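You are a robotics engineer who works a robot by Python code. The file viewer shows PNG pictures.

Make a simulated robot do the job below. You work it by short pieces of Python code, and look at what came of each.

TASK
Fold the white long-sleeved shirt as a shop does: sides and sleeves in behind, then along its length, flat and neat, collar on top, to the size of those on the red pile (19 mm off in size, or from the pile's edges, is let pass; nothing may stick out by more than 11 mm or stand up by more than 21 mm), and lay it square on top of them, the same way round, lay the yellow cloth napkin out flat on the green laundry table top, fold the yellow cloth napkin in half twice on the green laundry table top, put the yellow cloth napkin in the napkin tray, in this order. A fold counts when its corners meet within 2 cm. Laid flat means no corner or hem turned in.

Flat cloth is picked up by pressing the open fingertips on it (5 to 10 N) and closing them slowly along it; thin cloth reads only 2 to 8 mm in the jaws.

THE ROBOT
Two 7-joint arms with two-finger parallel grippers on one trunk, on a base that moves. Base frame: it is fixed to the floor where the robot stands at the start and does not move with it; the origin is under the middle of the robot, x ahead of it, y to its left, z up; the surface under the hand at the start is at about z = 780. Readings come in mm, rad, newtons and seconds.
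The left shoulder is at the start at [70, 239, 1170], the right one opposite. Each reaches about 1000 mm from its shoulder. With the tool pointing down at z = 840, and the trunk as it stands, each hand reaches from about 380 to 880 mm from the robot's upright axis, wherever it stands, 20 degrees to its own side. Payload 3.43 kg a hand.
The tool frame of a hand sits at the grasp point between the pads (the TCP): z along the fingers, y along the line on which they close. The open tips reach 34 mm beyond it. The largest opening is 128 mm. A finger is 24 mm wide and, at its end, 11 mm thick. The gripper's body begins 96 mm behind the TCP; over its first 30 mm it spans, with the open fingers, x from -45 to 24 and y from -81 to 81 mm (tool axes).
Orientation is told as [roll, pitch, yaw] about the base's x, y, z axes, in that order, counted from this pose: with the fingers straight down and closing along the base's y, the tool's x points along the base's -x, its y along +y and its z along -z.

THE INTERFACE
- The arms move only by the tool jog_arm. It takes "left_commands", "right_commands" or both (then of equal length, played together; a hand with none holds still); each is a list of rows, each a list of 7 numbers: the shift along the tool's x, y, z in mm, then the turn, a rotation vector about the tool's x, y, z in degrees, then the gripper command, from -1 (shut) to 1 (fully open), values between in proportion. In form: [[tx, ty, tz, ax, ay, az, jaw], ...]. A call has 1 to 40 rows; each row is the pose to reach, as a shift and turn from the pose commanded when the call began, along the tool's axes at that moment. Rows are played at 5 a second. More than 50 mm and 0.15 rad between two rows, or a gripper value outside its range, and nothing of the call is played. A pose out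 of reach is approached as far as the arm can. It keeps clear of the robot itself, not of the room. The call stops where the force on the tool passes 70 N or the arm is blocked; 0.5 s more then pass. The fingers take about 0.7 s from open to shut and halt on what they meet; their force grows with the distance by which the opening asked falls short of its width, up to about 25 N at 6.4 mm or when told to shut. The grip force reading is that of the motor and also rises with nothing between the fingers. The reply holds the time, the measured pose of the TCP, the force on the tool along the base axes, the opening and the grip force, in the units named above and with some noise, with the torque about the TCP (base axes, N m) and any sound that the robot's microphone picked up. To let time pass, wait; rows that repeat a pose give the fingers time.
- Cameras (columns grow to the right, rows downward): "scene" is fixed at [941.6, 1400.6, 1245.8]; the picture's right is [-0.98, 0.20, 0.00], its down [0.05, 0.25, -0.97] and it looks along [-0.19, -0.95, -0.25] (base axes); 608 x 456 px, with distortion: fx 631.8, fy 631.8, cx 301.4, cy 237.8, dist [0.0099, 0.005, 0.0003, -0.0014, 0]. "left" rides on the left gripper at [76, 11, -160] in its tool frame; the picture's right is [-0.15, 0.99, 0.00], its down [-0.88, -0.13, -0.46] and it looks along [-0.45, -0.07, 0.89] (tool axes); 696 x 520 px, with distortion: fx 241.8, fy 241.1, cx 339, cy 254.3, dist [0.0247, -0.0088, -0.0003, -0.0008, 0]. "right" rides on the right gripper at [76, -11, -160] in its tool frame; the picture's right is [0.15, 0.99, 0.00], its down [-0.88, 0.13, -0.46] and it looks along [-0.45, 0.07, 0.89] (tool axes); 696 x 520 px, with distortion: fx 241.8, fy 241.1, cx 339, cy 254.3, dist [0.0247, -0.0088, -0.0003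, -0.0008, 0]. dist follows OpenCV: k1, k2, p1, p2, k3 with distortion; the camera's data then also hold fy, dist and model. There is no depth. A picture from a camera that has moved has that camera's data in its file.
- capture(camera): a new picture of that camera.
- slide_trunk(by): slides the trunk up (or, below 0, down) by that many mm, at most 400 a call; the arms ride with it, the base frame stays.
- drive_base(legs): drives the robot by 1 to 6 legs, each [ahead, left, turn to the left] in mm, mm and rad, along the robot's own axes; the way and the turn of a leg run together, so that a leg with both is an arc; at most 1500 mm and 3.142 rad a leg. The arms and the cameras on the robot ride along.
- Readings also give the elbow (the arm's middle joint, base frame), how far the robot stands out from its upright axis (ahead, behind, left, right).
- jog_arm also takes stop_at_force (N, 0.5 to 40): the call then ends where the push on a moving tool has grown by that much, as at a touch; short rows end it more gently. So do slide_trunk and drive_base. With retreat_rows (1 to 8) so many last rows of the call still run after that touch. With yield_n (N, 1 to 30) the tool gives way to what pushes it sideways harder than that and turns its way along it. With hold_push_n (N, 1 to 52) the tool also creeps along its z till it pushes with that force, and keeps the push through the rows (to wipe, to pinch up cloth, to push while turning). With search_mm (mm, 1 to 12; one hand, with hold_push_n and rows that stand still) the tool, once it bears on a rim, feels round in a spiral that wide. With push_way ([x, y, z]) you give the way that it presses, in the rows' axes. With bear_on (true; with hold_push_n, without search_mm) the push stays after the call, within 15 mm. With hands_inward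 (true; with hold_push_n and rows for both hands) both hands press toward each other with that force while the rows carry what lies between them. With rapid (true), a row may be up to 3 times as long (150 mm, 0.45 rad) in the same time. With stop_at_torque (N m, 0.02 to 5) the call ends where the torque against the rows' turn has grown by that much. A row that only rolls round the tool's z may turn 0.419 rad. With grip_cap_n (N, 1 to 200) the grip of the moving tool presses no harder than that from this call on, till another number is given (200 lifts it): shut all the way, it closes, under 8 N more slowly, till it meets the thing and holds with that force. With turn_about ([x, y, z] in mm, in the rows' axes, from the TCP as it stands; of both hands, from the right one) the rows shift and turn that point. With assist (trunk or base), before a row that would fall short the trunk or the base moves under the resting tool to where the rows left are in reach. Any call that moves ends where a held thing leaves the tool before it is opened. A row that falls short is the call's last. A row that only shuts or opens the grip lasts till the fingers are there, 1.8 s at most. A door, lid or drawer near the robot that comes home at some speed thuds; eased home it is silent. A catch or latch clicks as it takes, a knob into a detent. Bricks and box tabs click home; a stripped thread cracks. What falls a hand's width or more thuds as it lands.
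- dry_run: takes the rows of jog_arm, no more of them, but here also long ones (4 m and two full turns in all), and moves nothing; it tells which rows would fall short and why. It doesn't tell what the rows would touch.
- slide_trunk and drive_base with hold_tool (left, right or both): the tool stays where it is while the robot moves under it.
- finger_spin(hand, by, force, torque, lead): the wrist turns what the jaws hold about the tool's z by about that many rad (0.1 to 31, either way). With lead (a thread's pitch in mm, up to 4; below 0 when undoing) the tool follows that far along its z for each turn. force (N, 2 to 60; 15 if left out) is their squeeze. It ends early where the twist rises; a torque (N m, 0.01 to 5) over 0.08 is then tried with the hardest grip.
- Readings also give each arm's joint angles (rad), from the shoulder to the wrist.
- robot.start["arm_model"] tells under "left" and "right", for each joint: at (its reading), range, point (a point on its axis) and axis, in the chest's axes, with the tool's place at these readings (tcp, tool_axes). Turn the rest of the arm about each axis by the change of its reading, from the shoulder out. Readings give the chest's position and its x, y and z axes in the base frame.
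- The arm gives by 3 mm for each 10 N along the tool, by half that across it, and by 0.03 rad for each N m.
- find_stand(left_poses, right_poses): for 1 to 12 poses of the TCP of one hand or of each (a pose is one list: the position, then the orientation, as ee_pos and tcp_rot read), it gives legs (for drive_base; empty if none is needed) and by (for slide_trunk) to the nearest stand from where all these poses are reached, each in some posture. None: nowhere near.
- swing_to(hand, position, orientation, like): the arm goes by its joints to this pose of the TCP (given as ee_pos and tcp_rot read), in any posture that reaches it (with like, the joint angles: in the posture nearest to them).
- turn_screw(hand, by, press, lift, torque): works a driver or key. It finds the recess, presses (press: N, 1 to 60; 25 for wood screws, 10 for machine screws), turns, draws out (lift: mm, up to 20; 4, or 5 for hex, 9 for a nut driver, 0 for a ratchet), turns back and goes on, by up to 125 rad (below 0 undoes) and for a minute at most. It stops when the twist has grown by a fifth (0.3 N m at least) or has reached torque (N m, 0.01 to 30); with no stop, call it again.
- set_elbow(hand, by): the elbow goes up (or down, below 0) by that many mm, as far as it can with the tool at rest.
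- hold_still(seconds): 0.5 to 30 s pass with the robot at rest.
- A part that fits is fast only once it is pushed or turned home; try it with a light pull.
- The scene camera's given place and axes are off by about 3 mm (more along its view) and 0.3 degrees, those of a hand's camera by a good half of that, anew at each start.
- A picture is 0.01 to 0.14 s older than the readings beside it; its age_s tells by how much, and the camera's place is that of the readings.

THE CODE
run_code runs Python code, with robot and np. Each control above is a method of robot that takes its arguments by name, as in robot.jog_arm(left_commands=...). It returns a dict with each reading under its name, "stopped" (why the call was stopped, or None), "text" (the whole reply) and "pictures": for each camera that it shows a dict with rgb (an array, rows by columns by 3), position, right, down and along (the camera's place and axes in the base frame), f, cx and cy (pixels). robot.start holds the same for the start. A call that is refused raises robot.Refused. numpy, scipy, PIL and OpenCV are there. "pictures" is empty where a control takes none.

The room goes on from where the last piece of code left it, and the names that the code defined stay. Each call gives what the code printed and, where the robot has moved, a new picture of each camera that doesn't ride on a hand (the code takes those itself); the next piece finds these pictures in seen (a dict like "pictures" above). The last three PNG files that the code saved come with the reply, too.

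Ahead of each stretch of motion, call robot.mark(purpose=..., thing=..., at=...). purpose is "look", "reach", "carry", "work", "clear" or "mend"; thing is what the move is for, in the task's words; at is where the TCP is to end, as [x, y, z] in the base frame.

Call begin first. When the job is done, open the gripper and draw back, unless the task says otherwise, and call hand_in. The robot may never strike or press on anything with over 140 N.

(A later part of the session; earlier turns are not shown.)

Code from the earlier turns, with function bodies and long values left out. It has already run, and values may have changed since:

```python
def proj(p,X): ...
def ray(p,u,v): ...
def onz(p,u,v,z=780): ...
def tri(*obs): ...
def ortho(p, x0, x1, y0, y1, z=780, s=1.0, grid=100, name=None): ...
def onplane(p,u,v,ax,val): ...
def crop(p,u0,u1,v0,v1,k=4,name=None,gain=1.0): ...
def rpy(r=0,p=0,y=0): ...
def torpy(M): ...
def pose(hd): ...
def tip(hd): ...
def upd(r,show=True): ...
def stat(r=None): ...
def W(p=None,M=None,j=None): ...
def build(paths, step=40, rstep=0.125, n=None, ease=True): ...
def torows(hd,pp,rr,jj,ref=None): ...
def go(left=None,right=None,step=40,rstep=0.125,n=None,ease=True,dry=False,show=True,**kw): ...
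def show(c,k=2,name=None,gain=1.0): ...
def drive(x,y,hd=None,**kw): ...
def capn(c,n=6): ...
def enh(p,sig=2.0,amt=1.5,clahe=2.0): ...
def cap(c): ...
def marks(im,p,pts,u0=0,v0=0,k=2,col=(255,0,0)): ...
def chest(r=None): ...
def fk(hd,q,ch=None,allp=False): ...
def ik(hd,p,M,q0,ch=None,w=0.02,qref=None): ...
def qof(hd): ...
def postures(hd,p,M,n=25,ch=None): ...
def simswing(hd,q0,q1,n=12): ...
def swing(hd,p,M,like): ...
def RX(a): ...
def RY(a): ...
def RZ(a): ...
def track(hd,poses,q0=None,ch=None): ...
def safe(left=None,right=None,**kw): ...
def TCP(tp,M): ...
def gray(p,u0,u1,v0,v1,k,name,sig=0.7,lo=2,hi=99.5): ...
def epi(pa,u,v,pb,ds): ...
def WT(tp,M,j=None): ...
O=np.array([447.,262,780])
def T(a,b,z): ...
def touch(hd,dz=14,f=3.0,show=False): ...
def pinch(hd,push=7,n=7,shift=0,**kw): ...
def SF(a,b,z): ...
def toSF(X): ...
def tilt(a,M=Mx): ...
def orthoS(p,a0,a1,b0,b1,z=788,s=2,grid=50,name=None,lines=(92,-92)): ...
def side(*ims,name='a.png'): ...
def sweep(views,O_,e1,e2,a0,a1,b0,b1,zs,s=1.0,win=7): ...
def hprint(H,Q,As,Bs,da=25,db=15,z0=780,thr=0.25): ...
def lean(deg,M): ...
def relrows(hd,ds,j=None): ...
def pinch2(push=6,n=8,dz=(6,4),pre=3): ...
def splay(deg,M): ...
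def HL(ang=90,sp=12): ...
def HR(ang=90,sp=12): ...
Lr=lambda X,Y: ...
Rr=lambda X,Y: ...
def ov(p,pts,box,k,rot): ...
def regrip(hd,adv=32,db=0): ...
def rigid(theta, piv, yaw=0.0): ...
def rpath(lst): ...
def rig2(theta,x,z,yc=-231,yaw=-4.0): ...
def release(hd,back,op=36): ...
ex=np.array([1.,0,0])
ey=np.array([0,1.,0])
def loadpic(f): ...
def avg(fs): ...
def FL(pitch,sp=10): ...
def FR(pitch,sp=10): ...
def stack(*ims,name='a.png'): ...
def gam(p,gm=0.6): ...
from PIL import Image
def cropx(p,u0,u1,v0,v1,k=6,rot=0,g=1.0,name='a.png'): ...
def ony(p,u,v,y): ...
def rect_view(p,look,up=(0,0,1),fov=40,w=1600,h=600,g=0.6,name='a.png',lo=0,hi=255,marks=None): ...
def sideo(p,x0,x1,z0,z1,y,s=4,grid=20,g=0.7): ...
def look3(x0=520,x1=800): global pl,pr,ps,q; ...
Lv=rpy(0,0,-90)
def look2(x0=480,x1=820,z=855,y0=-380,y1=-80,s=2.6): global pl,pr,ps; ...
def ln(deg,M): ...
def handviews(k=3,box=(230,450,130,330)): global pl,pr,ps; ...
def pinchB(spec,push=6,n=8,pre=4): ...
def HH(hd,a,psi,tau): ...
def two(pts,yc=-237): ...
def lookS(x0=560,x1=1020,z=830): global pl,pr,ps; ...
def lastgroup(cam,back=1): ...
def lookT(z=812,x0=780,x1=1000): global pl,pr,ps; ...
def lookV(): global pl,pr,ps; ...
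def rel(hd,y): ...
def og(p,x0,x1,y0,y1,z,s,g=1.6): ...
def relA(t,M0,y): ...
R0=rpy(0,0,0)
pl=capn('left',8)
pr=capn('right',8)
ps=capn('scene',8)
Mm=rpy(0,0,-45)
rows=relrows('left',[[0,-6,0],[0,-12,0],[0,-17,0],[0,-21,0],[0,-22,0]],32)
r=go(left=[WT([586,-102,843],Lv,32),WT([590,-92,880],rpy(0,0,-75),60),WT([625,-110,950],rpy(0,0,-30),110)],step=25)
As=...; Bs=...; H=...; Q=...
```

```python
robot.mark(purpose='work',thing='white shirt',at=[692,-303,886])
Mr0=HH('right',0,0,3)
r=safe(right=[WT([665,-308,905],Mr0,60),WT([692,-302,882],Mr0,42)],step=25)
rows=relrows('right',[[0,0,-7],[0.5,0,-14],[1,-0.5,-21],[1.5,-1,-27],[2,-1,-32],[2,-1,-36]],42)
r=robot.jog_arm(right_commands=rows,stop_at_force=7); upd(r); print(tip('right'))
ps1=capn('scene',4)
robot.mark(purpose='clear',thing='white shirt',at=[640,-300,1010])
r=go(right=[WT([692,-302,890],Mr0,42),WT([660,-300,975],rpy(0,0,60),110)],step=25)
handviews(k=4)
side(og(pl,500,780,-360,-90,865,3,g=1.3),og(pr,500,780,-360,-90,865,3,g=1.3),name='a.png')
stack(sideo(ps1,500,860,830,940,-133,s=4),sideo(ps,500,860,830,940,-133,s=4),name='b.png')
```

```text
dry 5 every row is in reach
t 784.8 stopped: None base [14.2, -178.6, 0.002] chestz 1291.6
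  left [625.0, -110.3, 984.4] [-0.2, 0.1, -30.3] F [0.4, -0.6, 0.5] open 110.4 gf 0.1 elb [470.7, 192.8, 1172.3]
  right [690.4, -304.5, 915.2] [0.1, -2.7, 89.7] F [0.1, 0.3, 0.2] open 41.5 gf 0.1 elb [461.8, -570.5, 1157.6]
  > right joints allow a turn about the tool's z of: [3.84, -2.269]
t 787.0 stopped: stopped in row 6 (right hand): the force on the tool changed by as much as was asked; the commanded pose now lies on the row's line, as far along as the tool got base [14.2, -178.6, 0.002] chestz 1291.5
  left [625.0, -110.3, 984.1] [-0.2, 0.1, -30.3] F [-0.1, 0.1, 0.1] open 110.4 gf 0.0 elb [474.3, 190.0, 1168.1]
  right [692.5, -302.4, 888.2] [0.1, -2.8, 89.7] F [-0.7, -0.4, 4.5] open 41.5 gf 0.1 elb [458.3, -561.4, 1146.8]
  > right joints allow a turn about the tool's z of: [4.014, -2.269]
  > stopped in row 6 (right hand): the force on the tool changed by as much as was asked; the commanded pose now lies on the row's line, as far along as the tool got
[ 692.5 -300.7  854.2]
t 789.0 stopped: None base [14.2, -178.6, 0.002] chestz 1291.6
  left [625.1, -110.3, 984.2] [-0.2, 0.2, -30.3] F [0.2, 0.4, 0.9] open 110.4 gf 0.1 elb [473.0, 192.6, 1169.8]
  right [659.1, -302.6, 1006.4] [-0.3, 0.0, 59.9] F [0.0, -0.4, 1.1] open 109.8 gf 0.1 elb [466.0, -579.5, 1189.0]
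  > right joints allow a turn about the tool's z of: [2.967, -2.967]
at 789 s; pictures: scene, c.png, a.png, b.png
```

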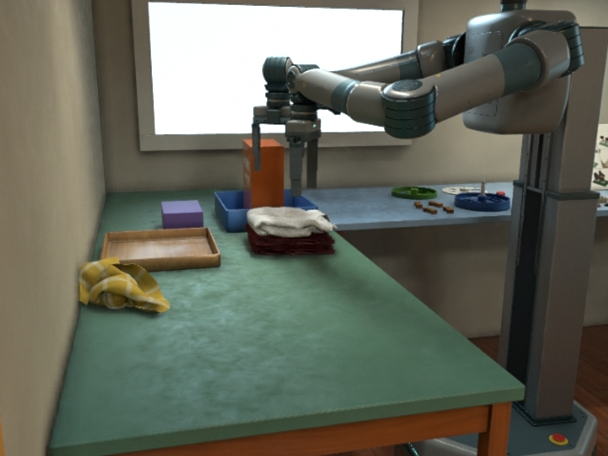

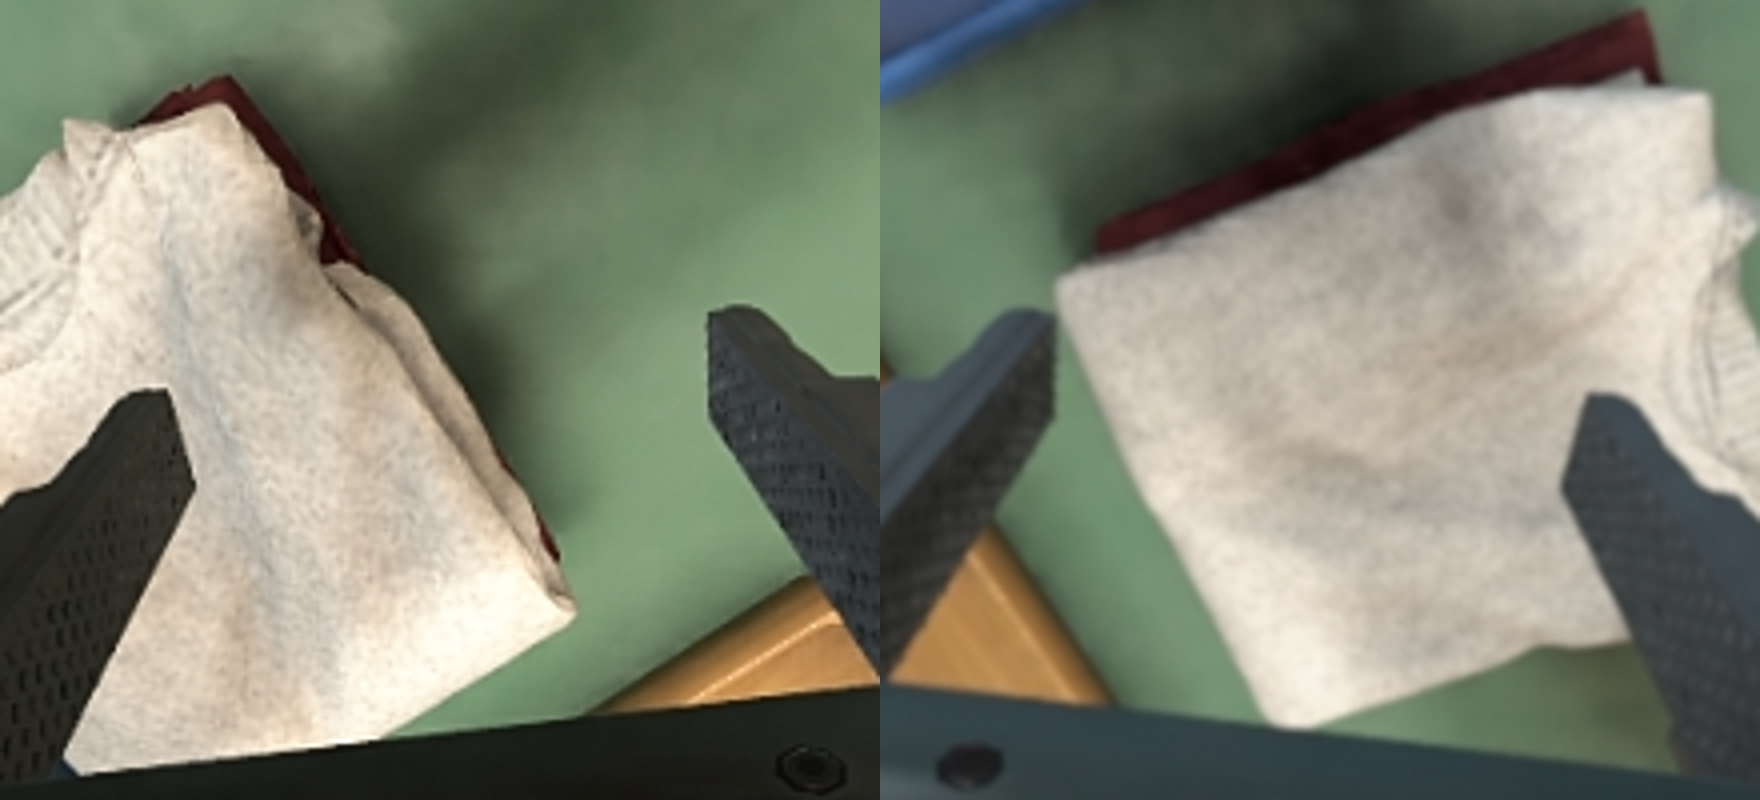

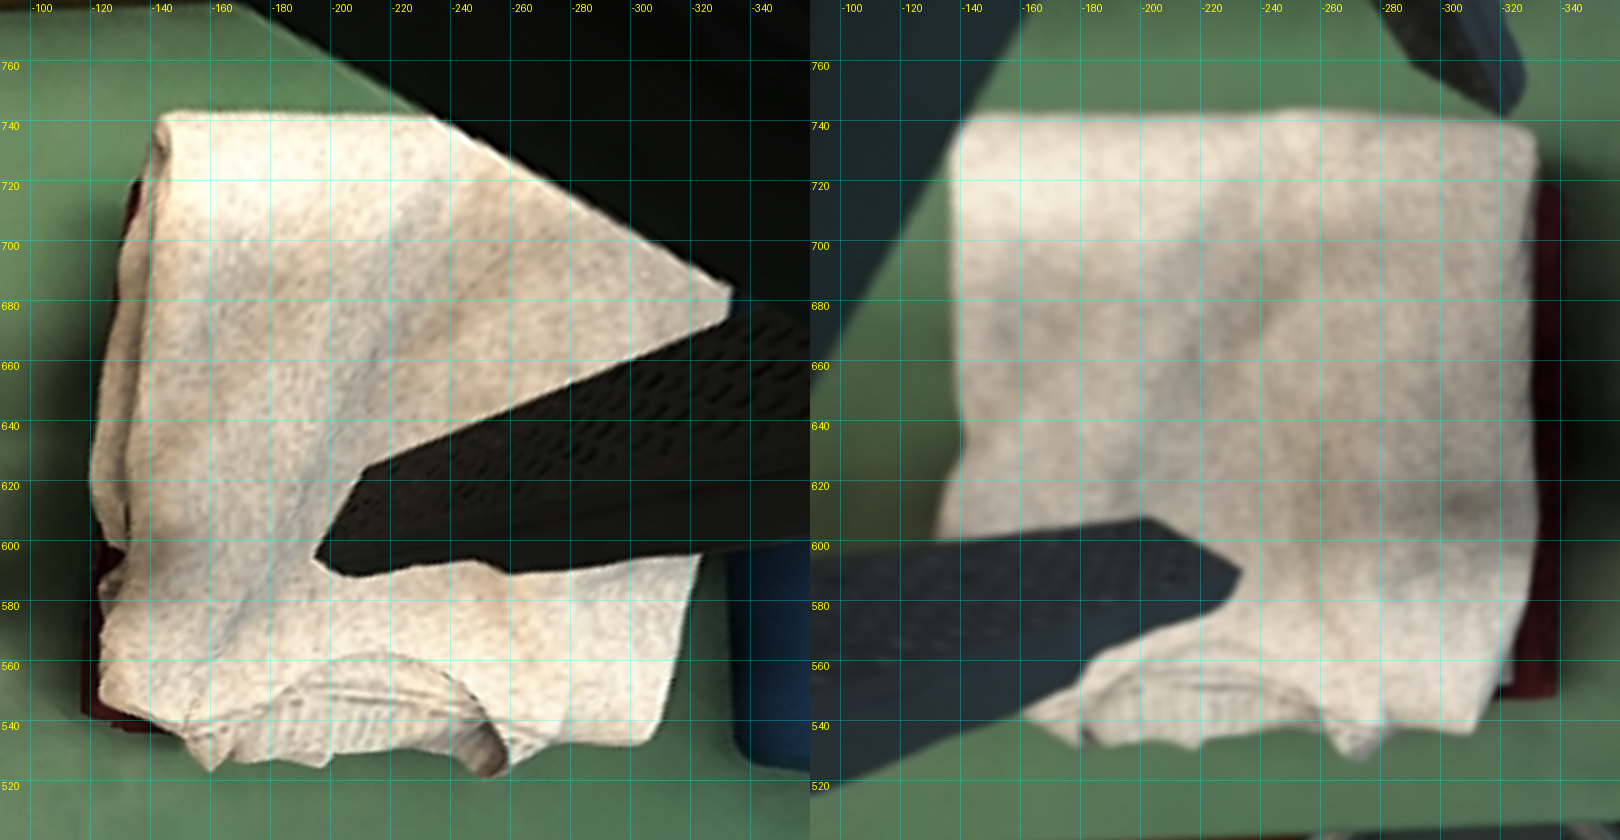

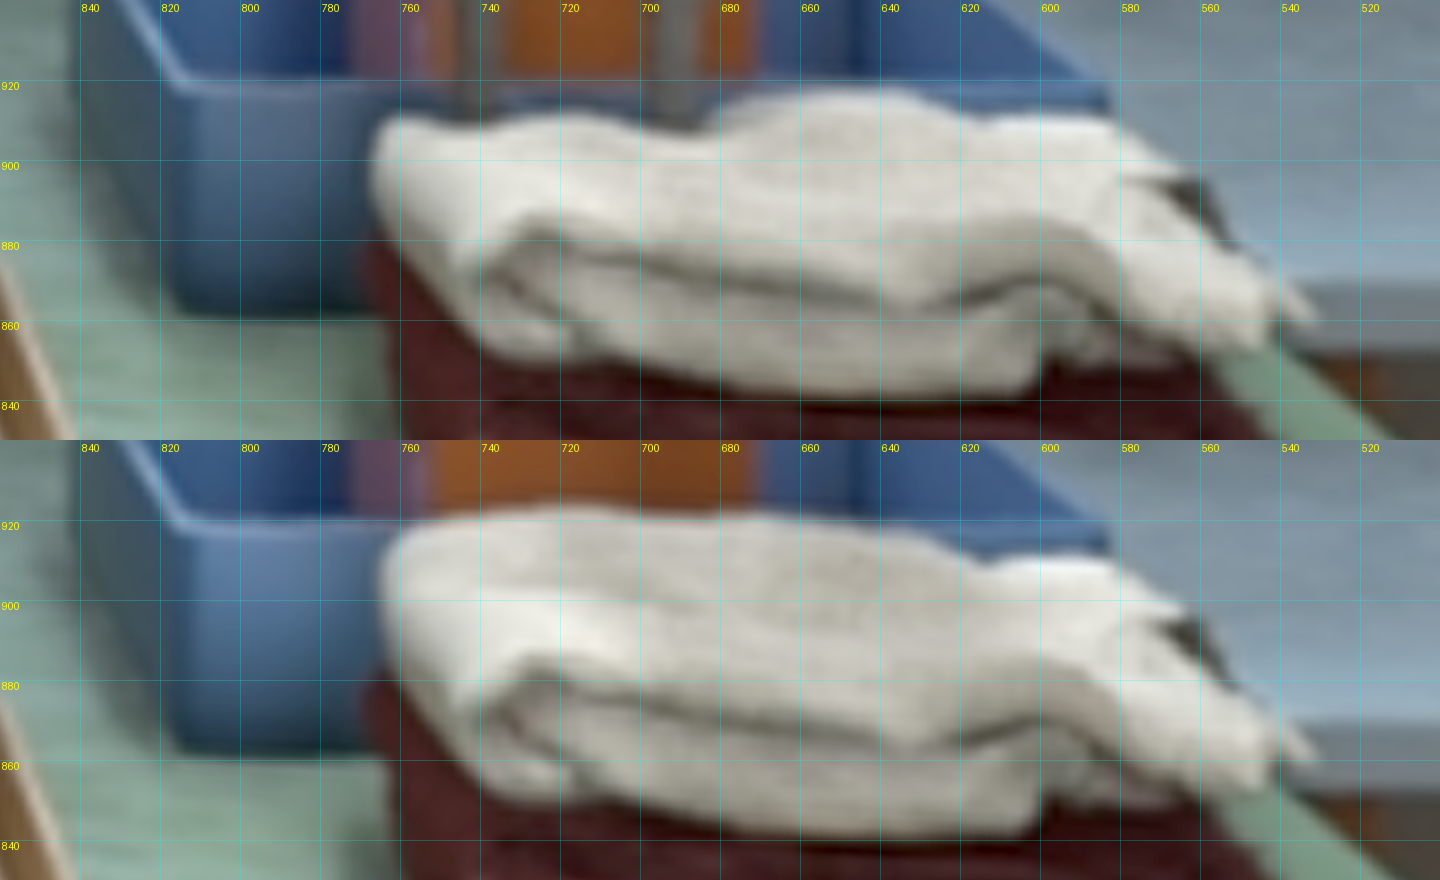

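```python
a=cropx(pl,540,680,220,370,k=6,name='tmp1.jpg')
Image.fromarray(pr['rgb']).resize((1392,1040),Image.BICUBIC).save('b.png')
a.save('a.png')
print(tri((pl,655.5,238.5),(ps,161.3,312.3)))
print(O,ex,ey)
```

```text
(array([977.4, 220.6, 799.2]), [array([-1.5, -2.3]), array([-1.5, -1.2])])
[447. 262. 780.] [1. 0. 0.] [0. 1. 0.]
at 789 s; pictures: b.png, a.png
```

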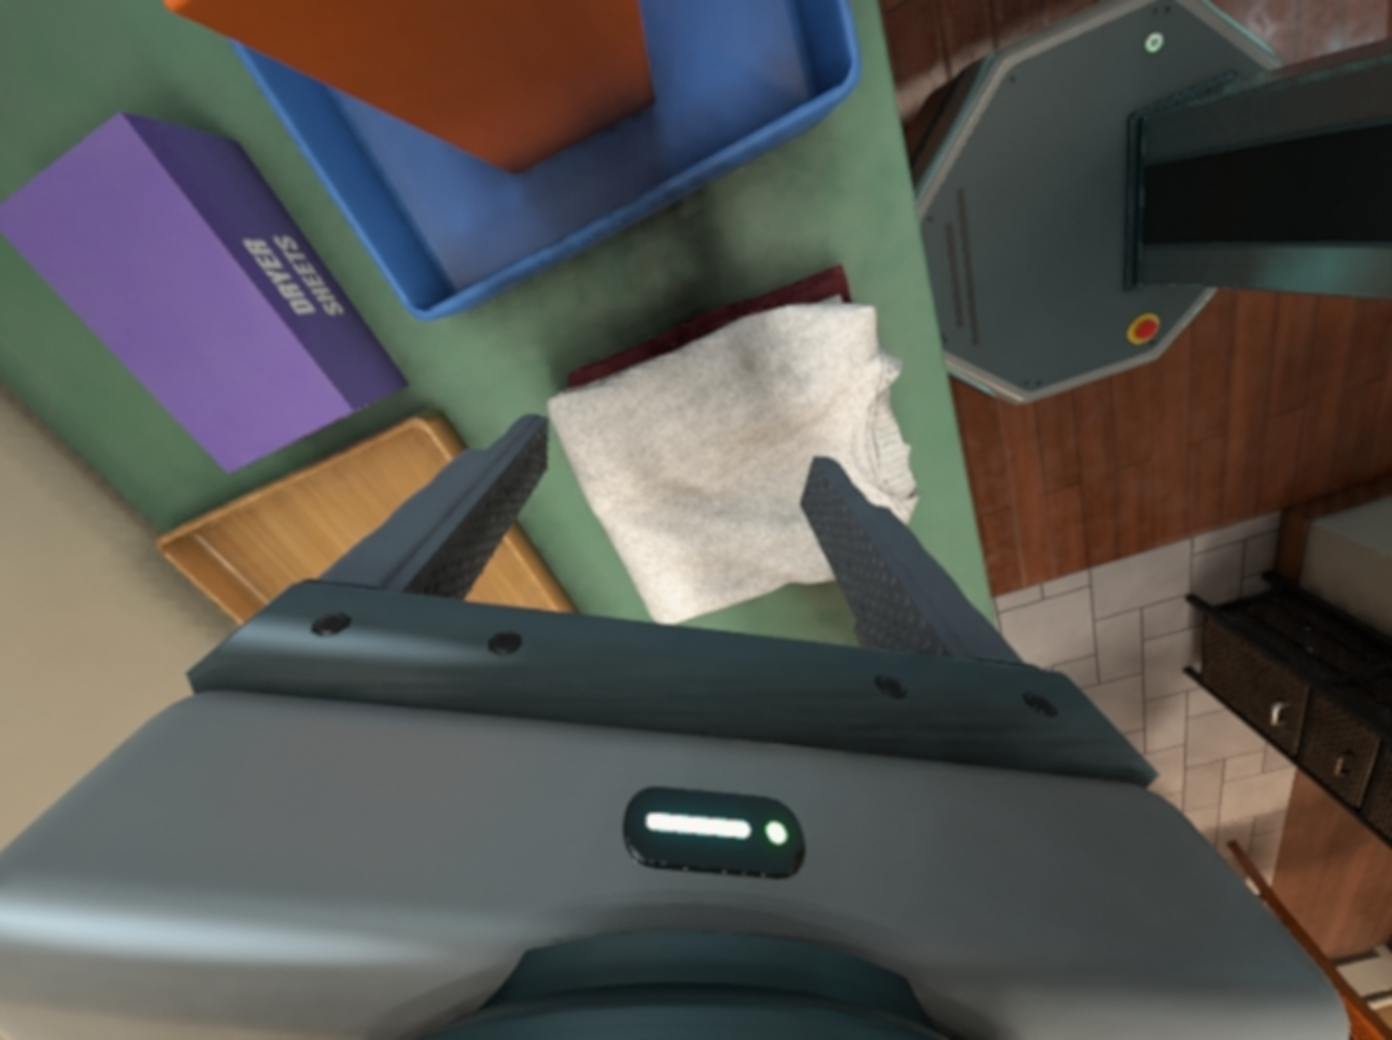

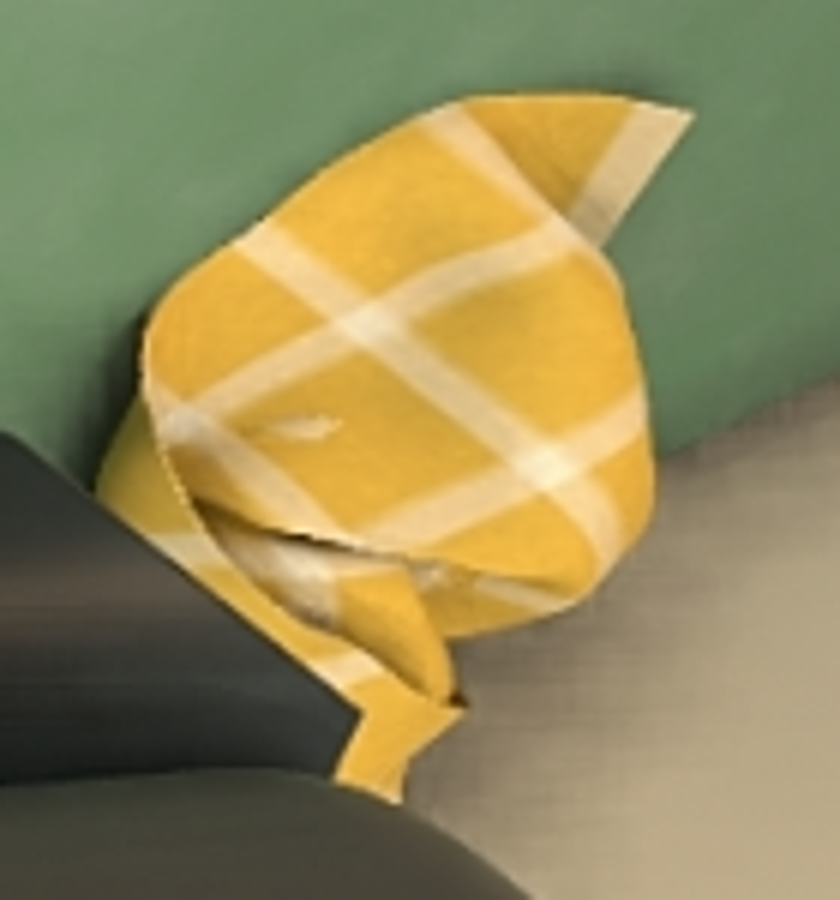

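```python
robot.mark(purpose='reach',thing='yellow cloth napkin',at=[900,230,960])
drive(175,140,0.0)
ML=ln(20,rpy(0,0,0)); MR=ln(25,rpy(0,0,0))
r=safe(left=[WT([915,250,930],ML,80)],right=[WT([950,20,950],MR,100)],step=35)
handviews(k=4)
Image.fromarray(pl['rgb']).resize((1392,1040),Image.BICUBIC).save('a.png')
Image.fromarray(pr['rgb']).resize((1392,1040),Image.BICUBIC).save('b.png')
```

```text
t 791.7 stopped: None base [171.3, 137.0, -0.004] chestz 1291.2
  left [784.6, 204.8, 984.9] [-0.2, 0.2, -30.4] F [0.2, -0.9, 0.5] open 110.4 gf 0.1 elb [635.1, 504.5, 1173.8]
  right [817.0, 12.7, 1006.0] [-0.3, 0.1, 59.8] F [0.3, 0.0, -0.1] open 109.8 gf 0.1 elb [627.0, -265.9, 1191.4]
dry 10 every row is in reach
t 794.3 stopped: None base [171.2, 137.0, -0.004] chestz 1290.9
  left [901.9, 249.3, 963.7] [-0.1, -20.2, -0.1] F [-0.2, 0.9, -0.5] open 80.6 gf 0.0 elb [616.9, 521.6, 1151.2]
  right [936.5, 18.7, 980.7] [-0.1, -24.9, 0.1] F [-0.8, -0.8, 0.3] open 100.5 gf 0.1 elb [621.6, -241.4, 1143.4]
  > left joints allow a turn about the tool's z of: [4.189, -2.967]
  > right joints allow a turn about the tool's z of: [2.967, -4.189]
at 794 s; pictures: scene, c.png, a.png, b.png
```

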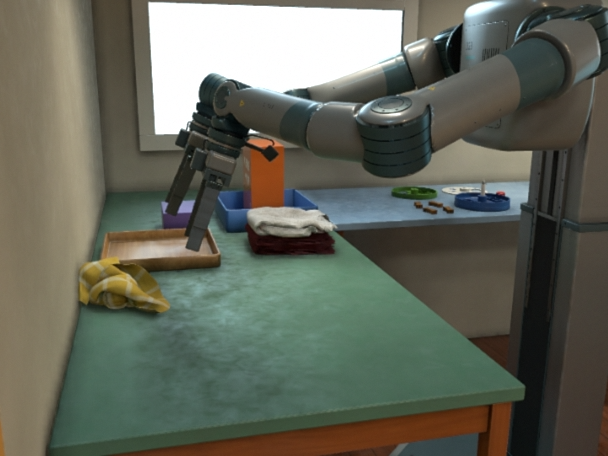

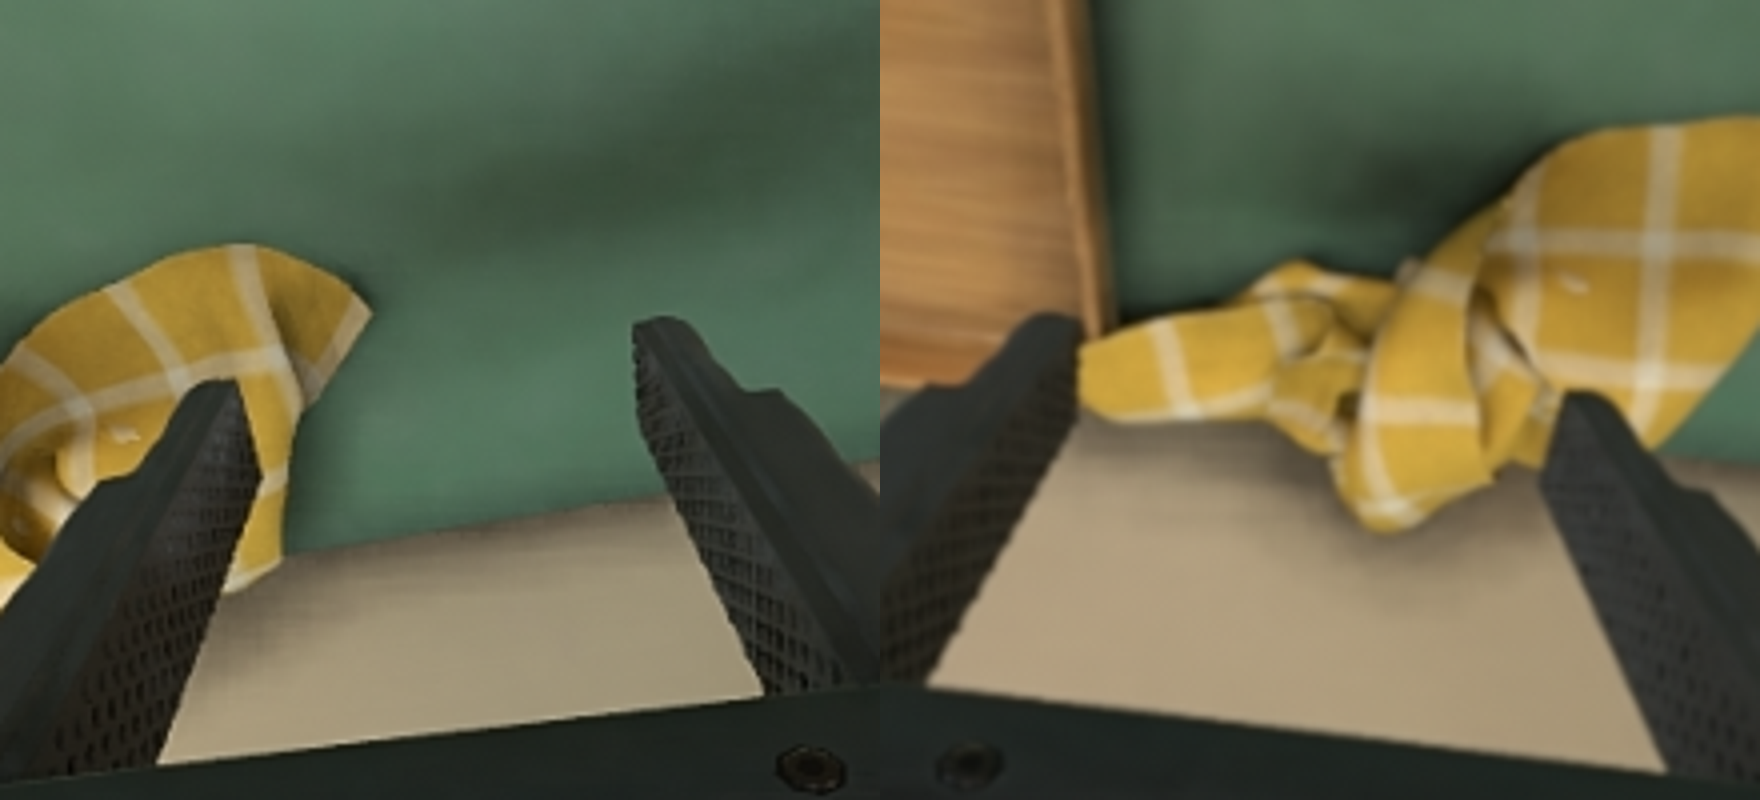

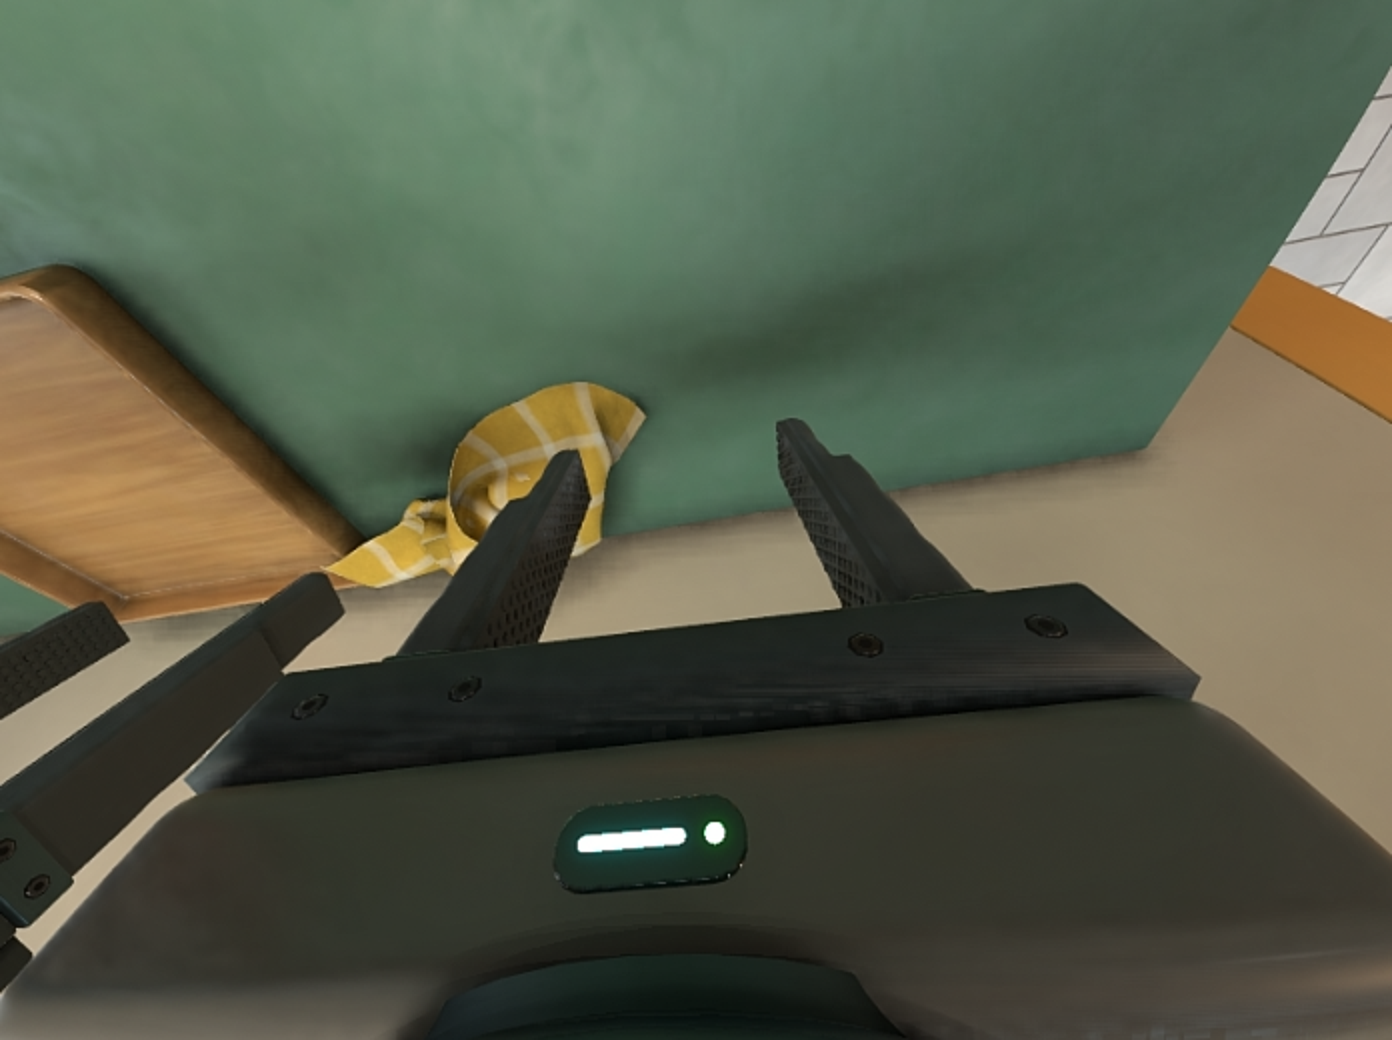

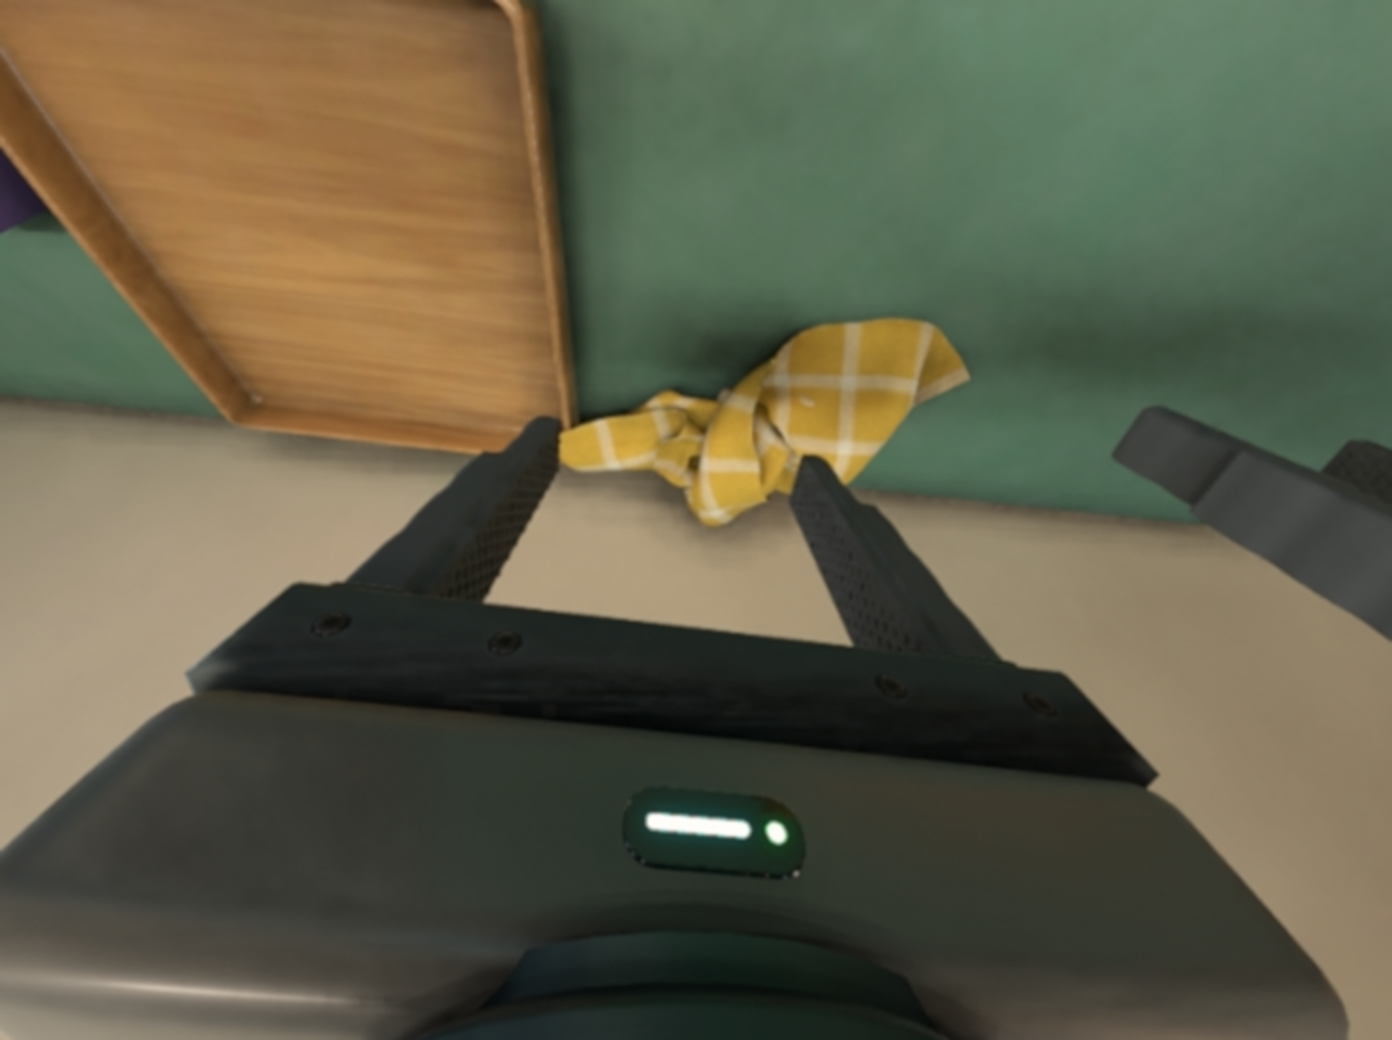

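```python
NL0,NR0,NS0=pl,pr,ps
cropx(pr,270,500,145,275,k=7,name='a.png')
cropx(pl,150,340,175,305,k=7,name='b.png')
print('A',tri((pl,323,208.5),(pr,485,188.5)),tri((pl,323,208.5),(pr,485,188.5),(ps,161.3,312.3)))
print('B',tri((pl,160,283.5),(ps,117.5,256.5)))
```

```text
A (array([985.2, 223.9, 795.4]), [array([-0.2, -0.7]), array([-0.1,  0.7])]) (array([979.7, 223. , 799.1]), [array([-1.5, -2.2]), array([ 2.5, -1. ]), array([-2.7, -0.7])])
B (array([1073.9,  -75.7,  827.2]), [array([-0.4,  1.7]), array([0.8, 1.1])])
at 794 s; pictures: a.png, b.png
```

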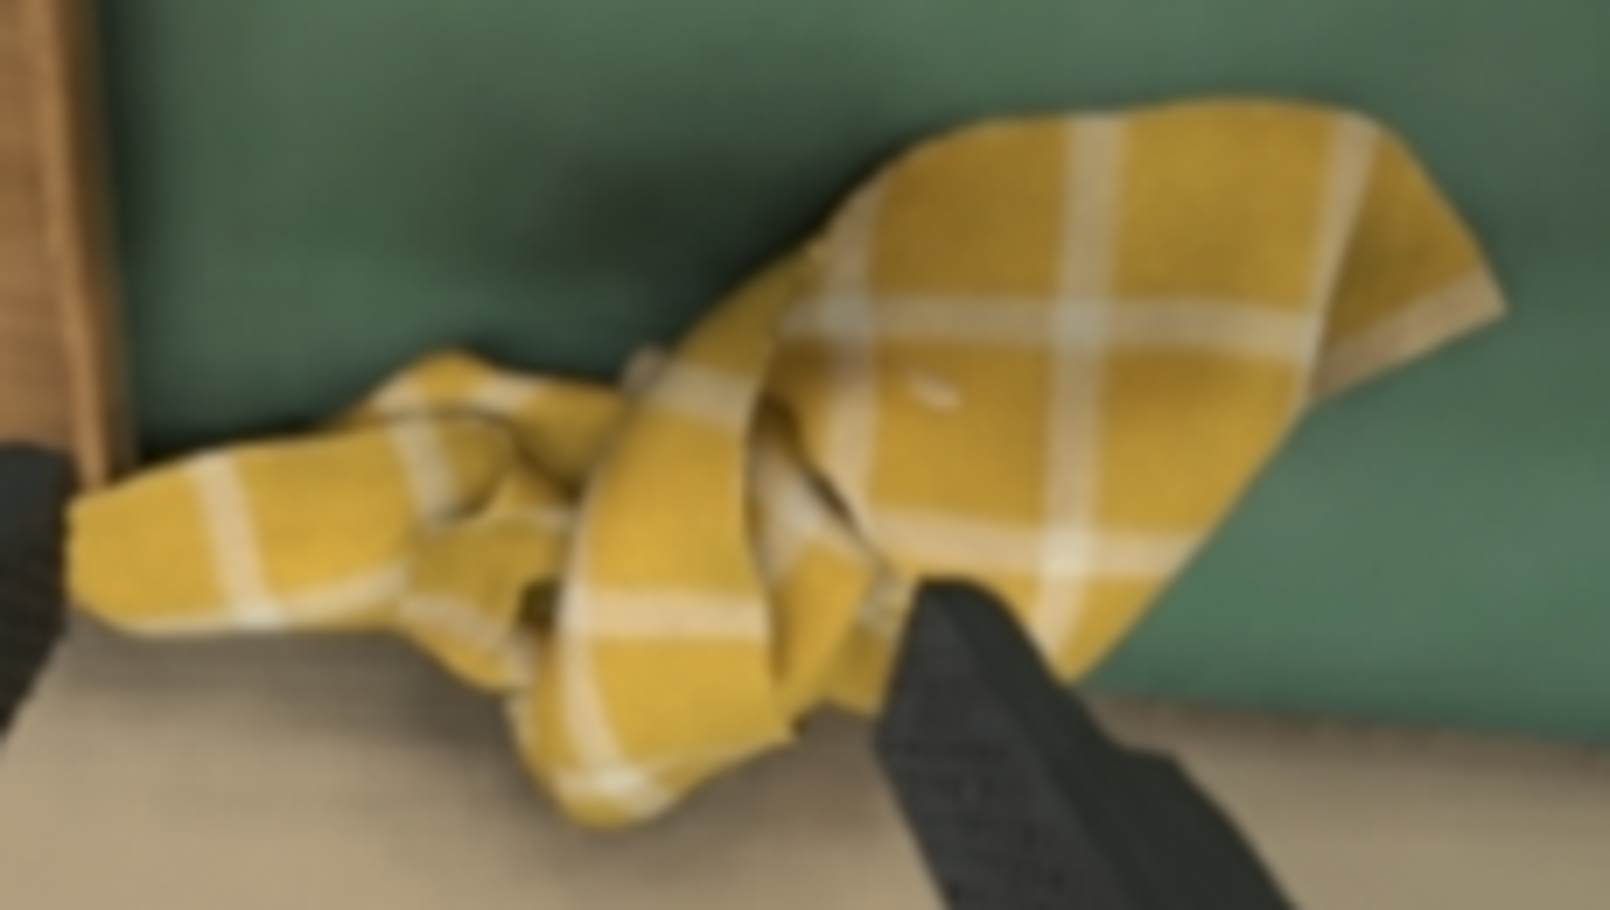

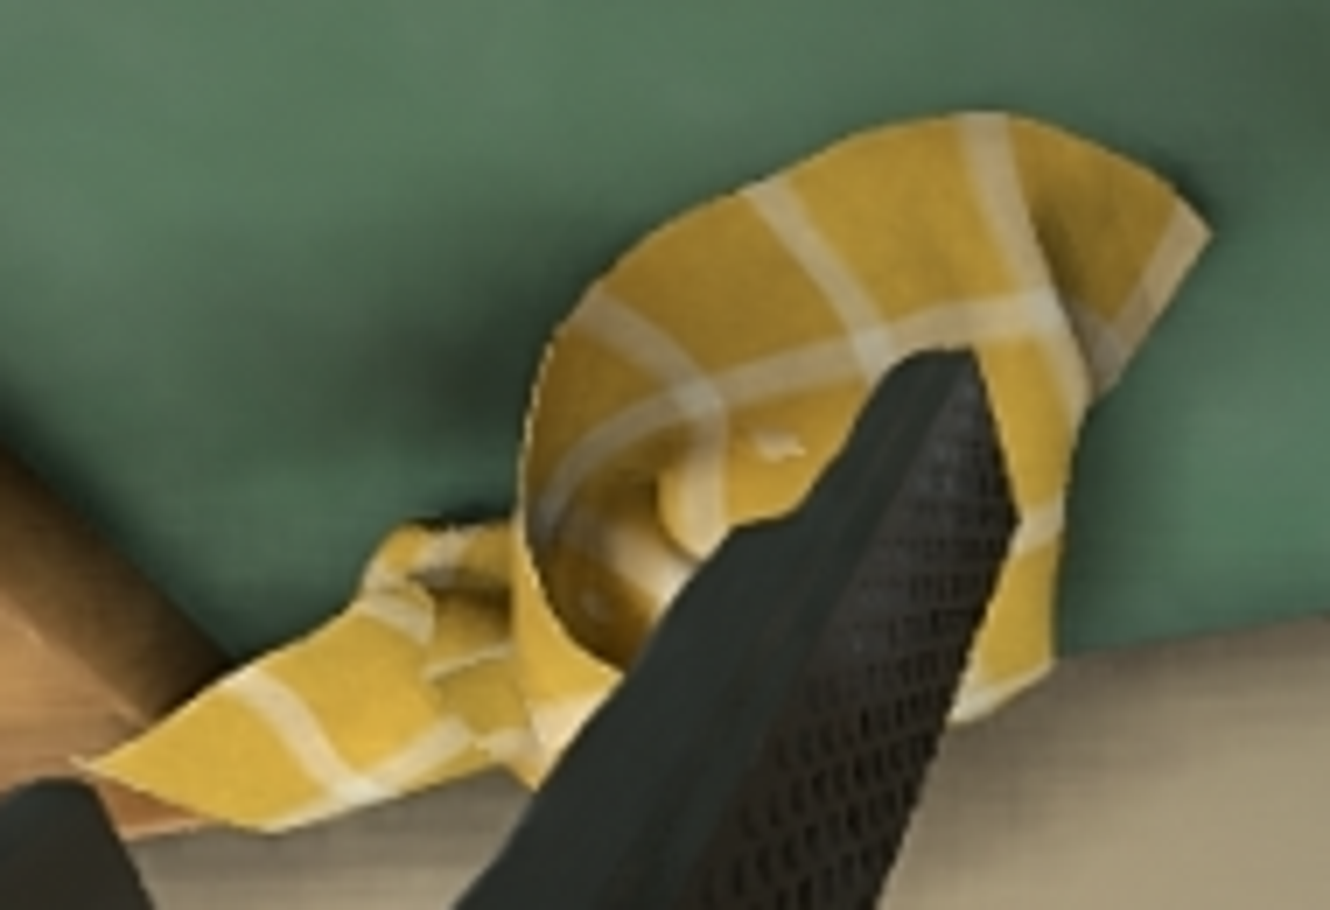

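```python
pts={'A':((323,208.7),(485,189)),'s1':((290.7,191.4),(463.6,161.9)),'s2':((259.3,201.4),(426.7,161.9)),'s3':((232.9,217.9),(394,171.4)),'g21':((275.7,225),(425,191)),'g31':((250.5,232),(390,190.5)),'e':((309,230.5),(457,202.5))}
X={}
for k,(l,r_) in pts.items():
    X[k],e=tri((pl,*l),(pr,*r_)); print(k,X[k],e)
for a,b in (('A','s1'),('s1','s2'),('s2','s3'),('s2','g21'),('g21','g31')): print(a,b,np.linalg.norm(X[a]-X[b]).round(1))
side(og(pl,900,1150,100,300,795,4,g=1),og(pr,900,1150,100,300,795,4,g=1),name='a.png')
```

```text
A [985.4 223.9 795.9] [array([-0.1, -0.6]), array([-0.1,  0.6])]
s1 [959.3 181.8 780.5] [array([-0.1, -0.3]), array([-0. ,  0.3])]
s2 [966.3 132.8 783. ] [array([-0.1, -0.4]), array([-0. ,  0.4])]
s3 [979.   90.3 796.9] [array([-0.1, -0.2]), array([-0. ,  0.2])]
g21 [1005.1  145.6  793.3] [array([-0.2, -0.6]), array([-0.1,  0.6])]
g31 [1018.7   98.   785.2] [array([-0.1, -0.4]), array([-0. ,  0.5])]
e [1013.2  195.9  803. ] [array([-0.7, -2.5]), array([-0.3,  2.7])]
A s1 51.9
s1 s2 49.6
s2 s3 46.5
s2 g21 42.1
g21 g31 50.2
at 794 s; pictures: a.png
```

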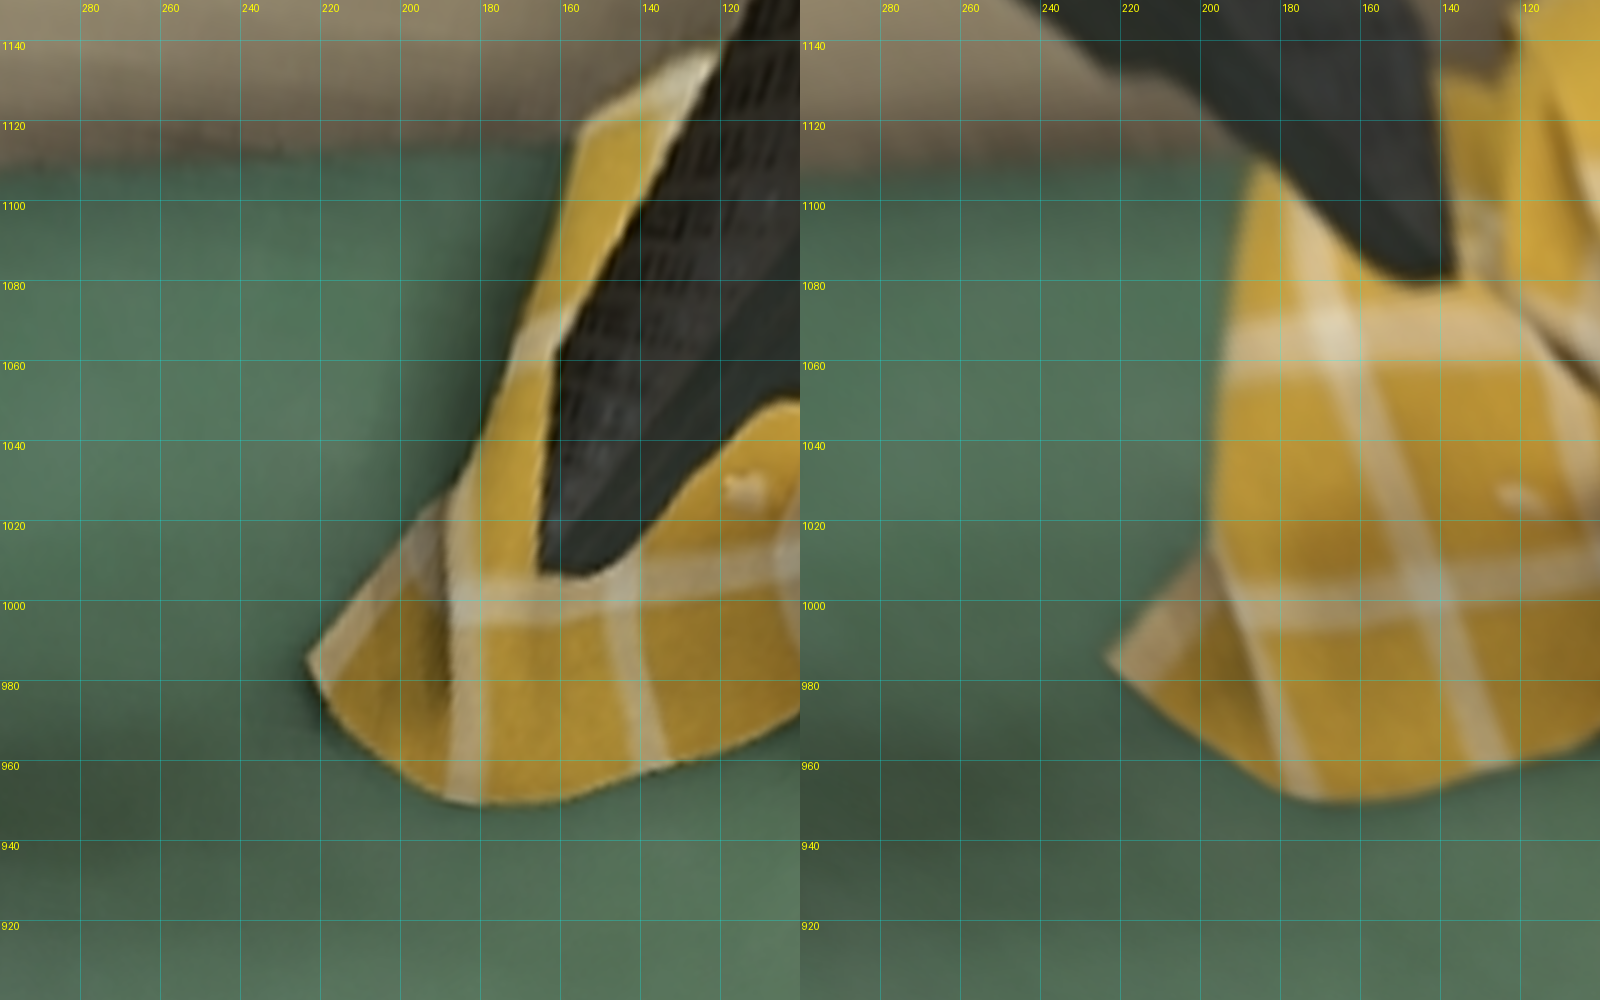

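```python
MA=rpy(-8,-14,0); print(MA[:,2],MA[:,1])
robot.mark(purpose='reach',thing='yellow cloth napkin',at=[978,219,835])
r=safe(left=[WT([970,222,850],MA,36),WT([987,215,806],MA,32)],step=25)
print(tip('left'))
handviews(k=4)
side(og(pl,930,1050,160,280,788,6,g=1),og(pr,930,1050,160,280,788,6,g=1),name='a.png')
cropx(ps,110,230,250,330,k=10,name='b.png')
```

```text
[ 0.23956753 -0.1391731  -0.96085287] [ 0.03366902  0.99026807 -0.13503907]
dry 8 every row is in reach
t 796.3 stopped: None base [171.2, 137.0, -0.004] chestz 1291.0
  left [980.3, 219.7, 835.9] [-8.0, -13.6, 0.1] F [0.3, 0.1, 0.0] open 31.7 gf 0.0 elb [631.4, 422.3, 1114.9]
  right [936.5, 18.3, 980.6] [-0.1, -24.9, 0.2] F [-0.8, 0.4, 0.2] open 100.5 gf 0.1 elb [621.0, -238.6, 1143.9]
  > left joints allow a turn about the tool's z of: [3.665, -2.618]
[988.2 215.  803.2]
at 796 s; pictures: scene, c.png, a.png, b.png
```

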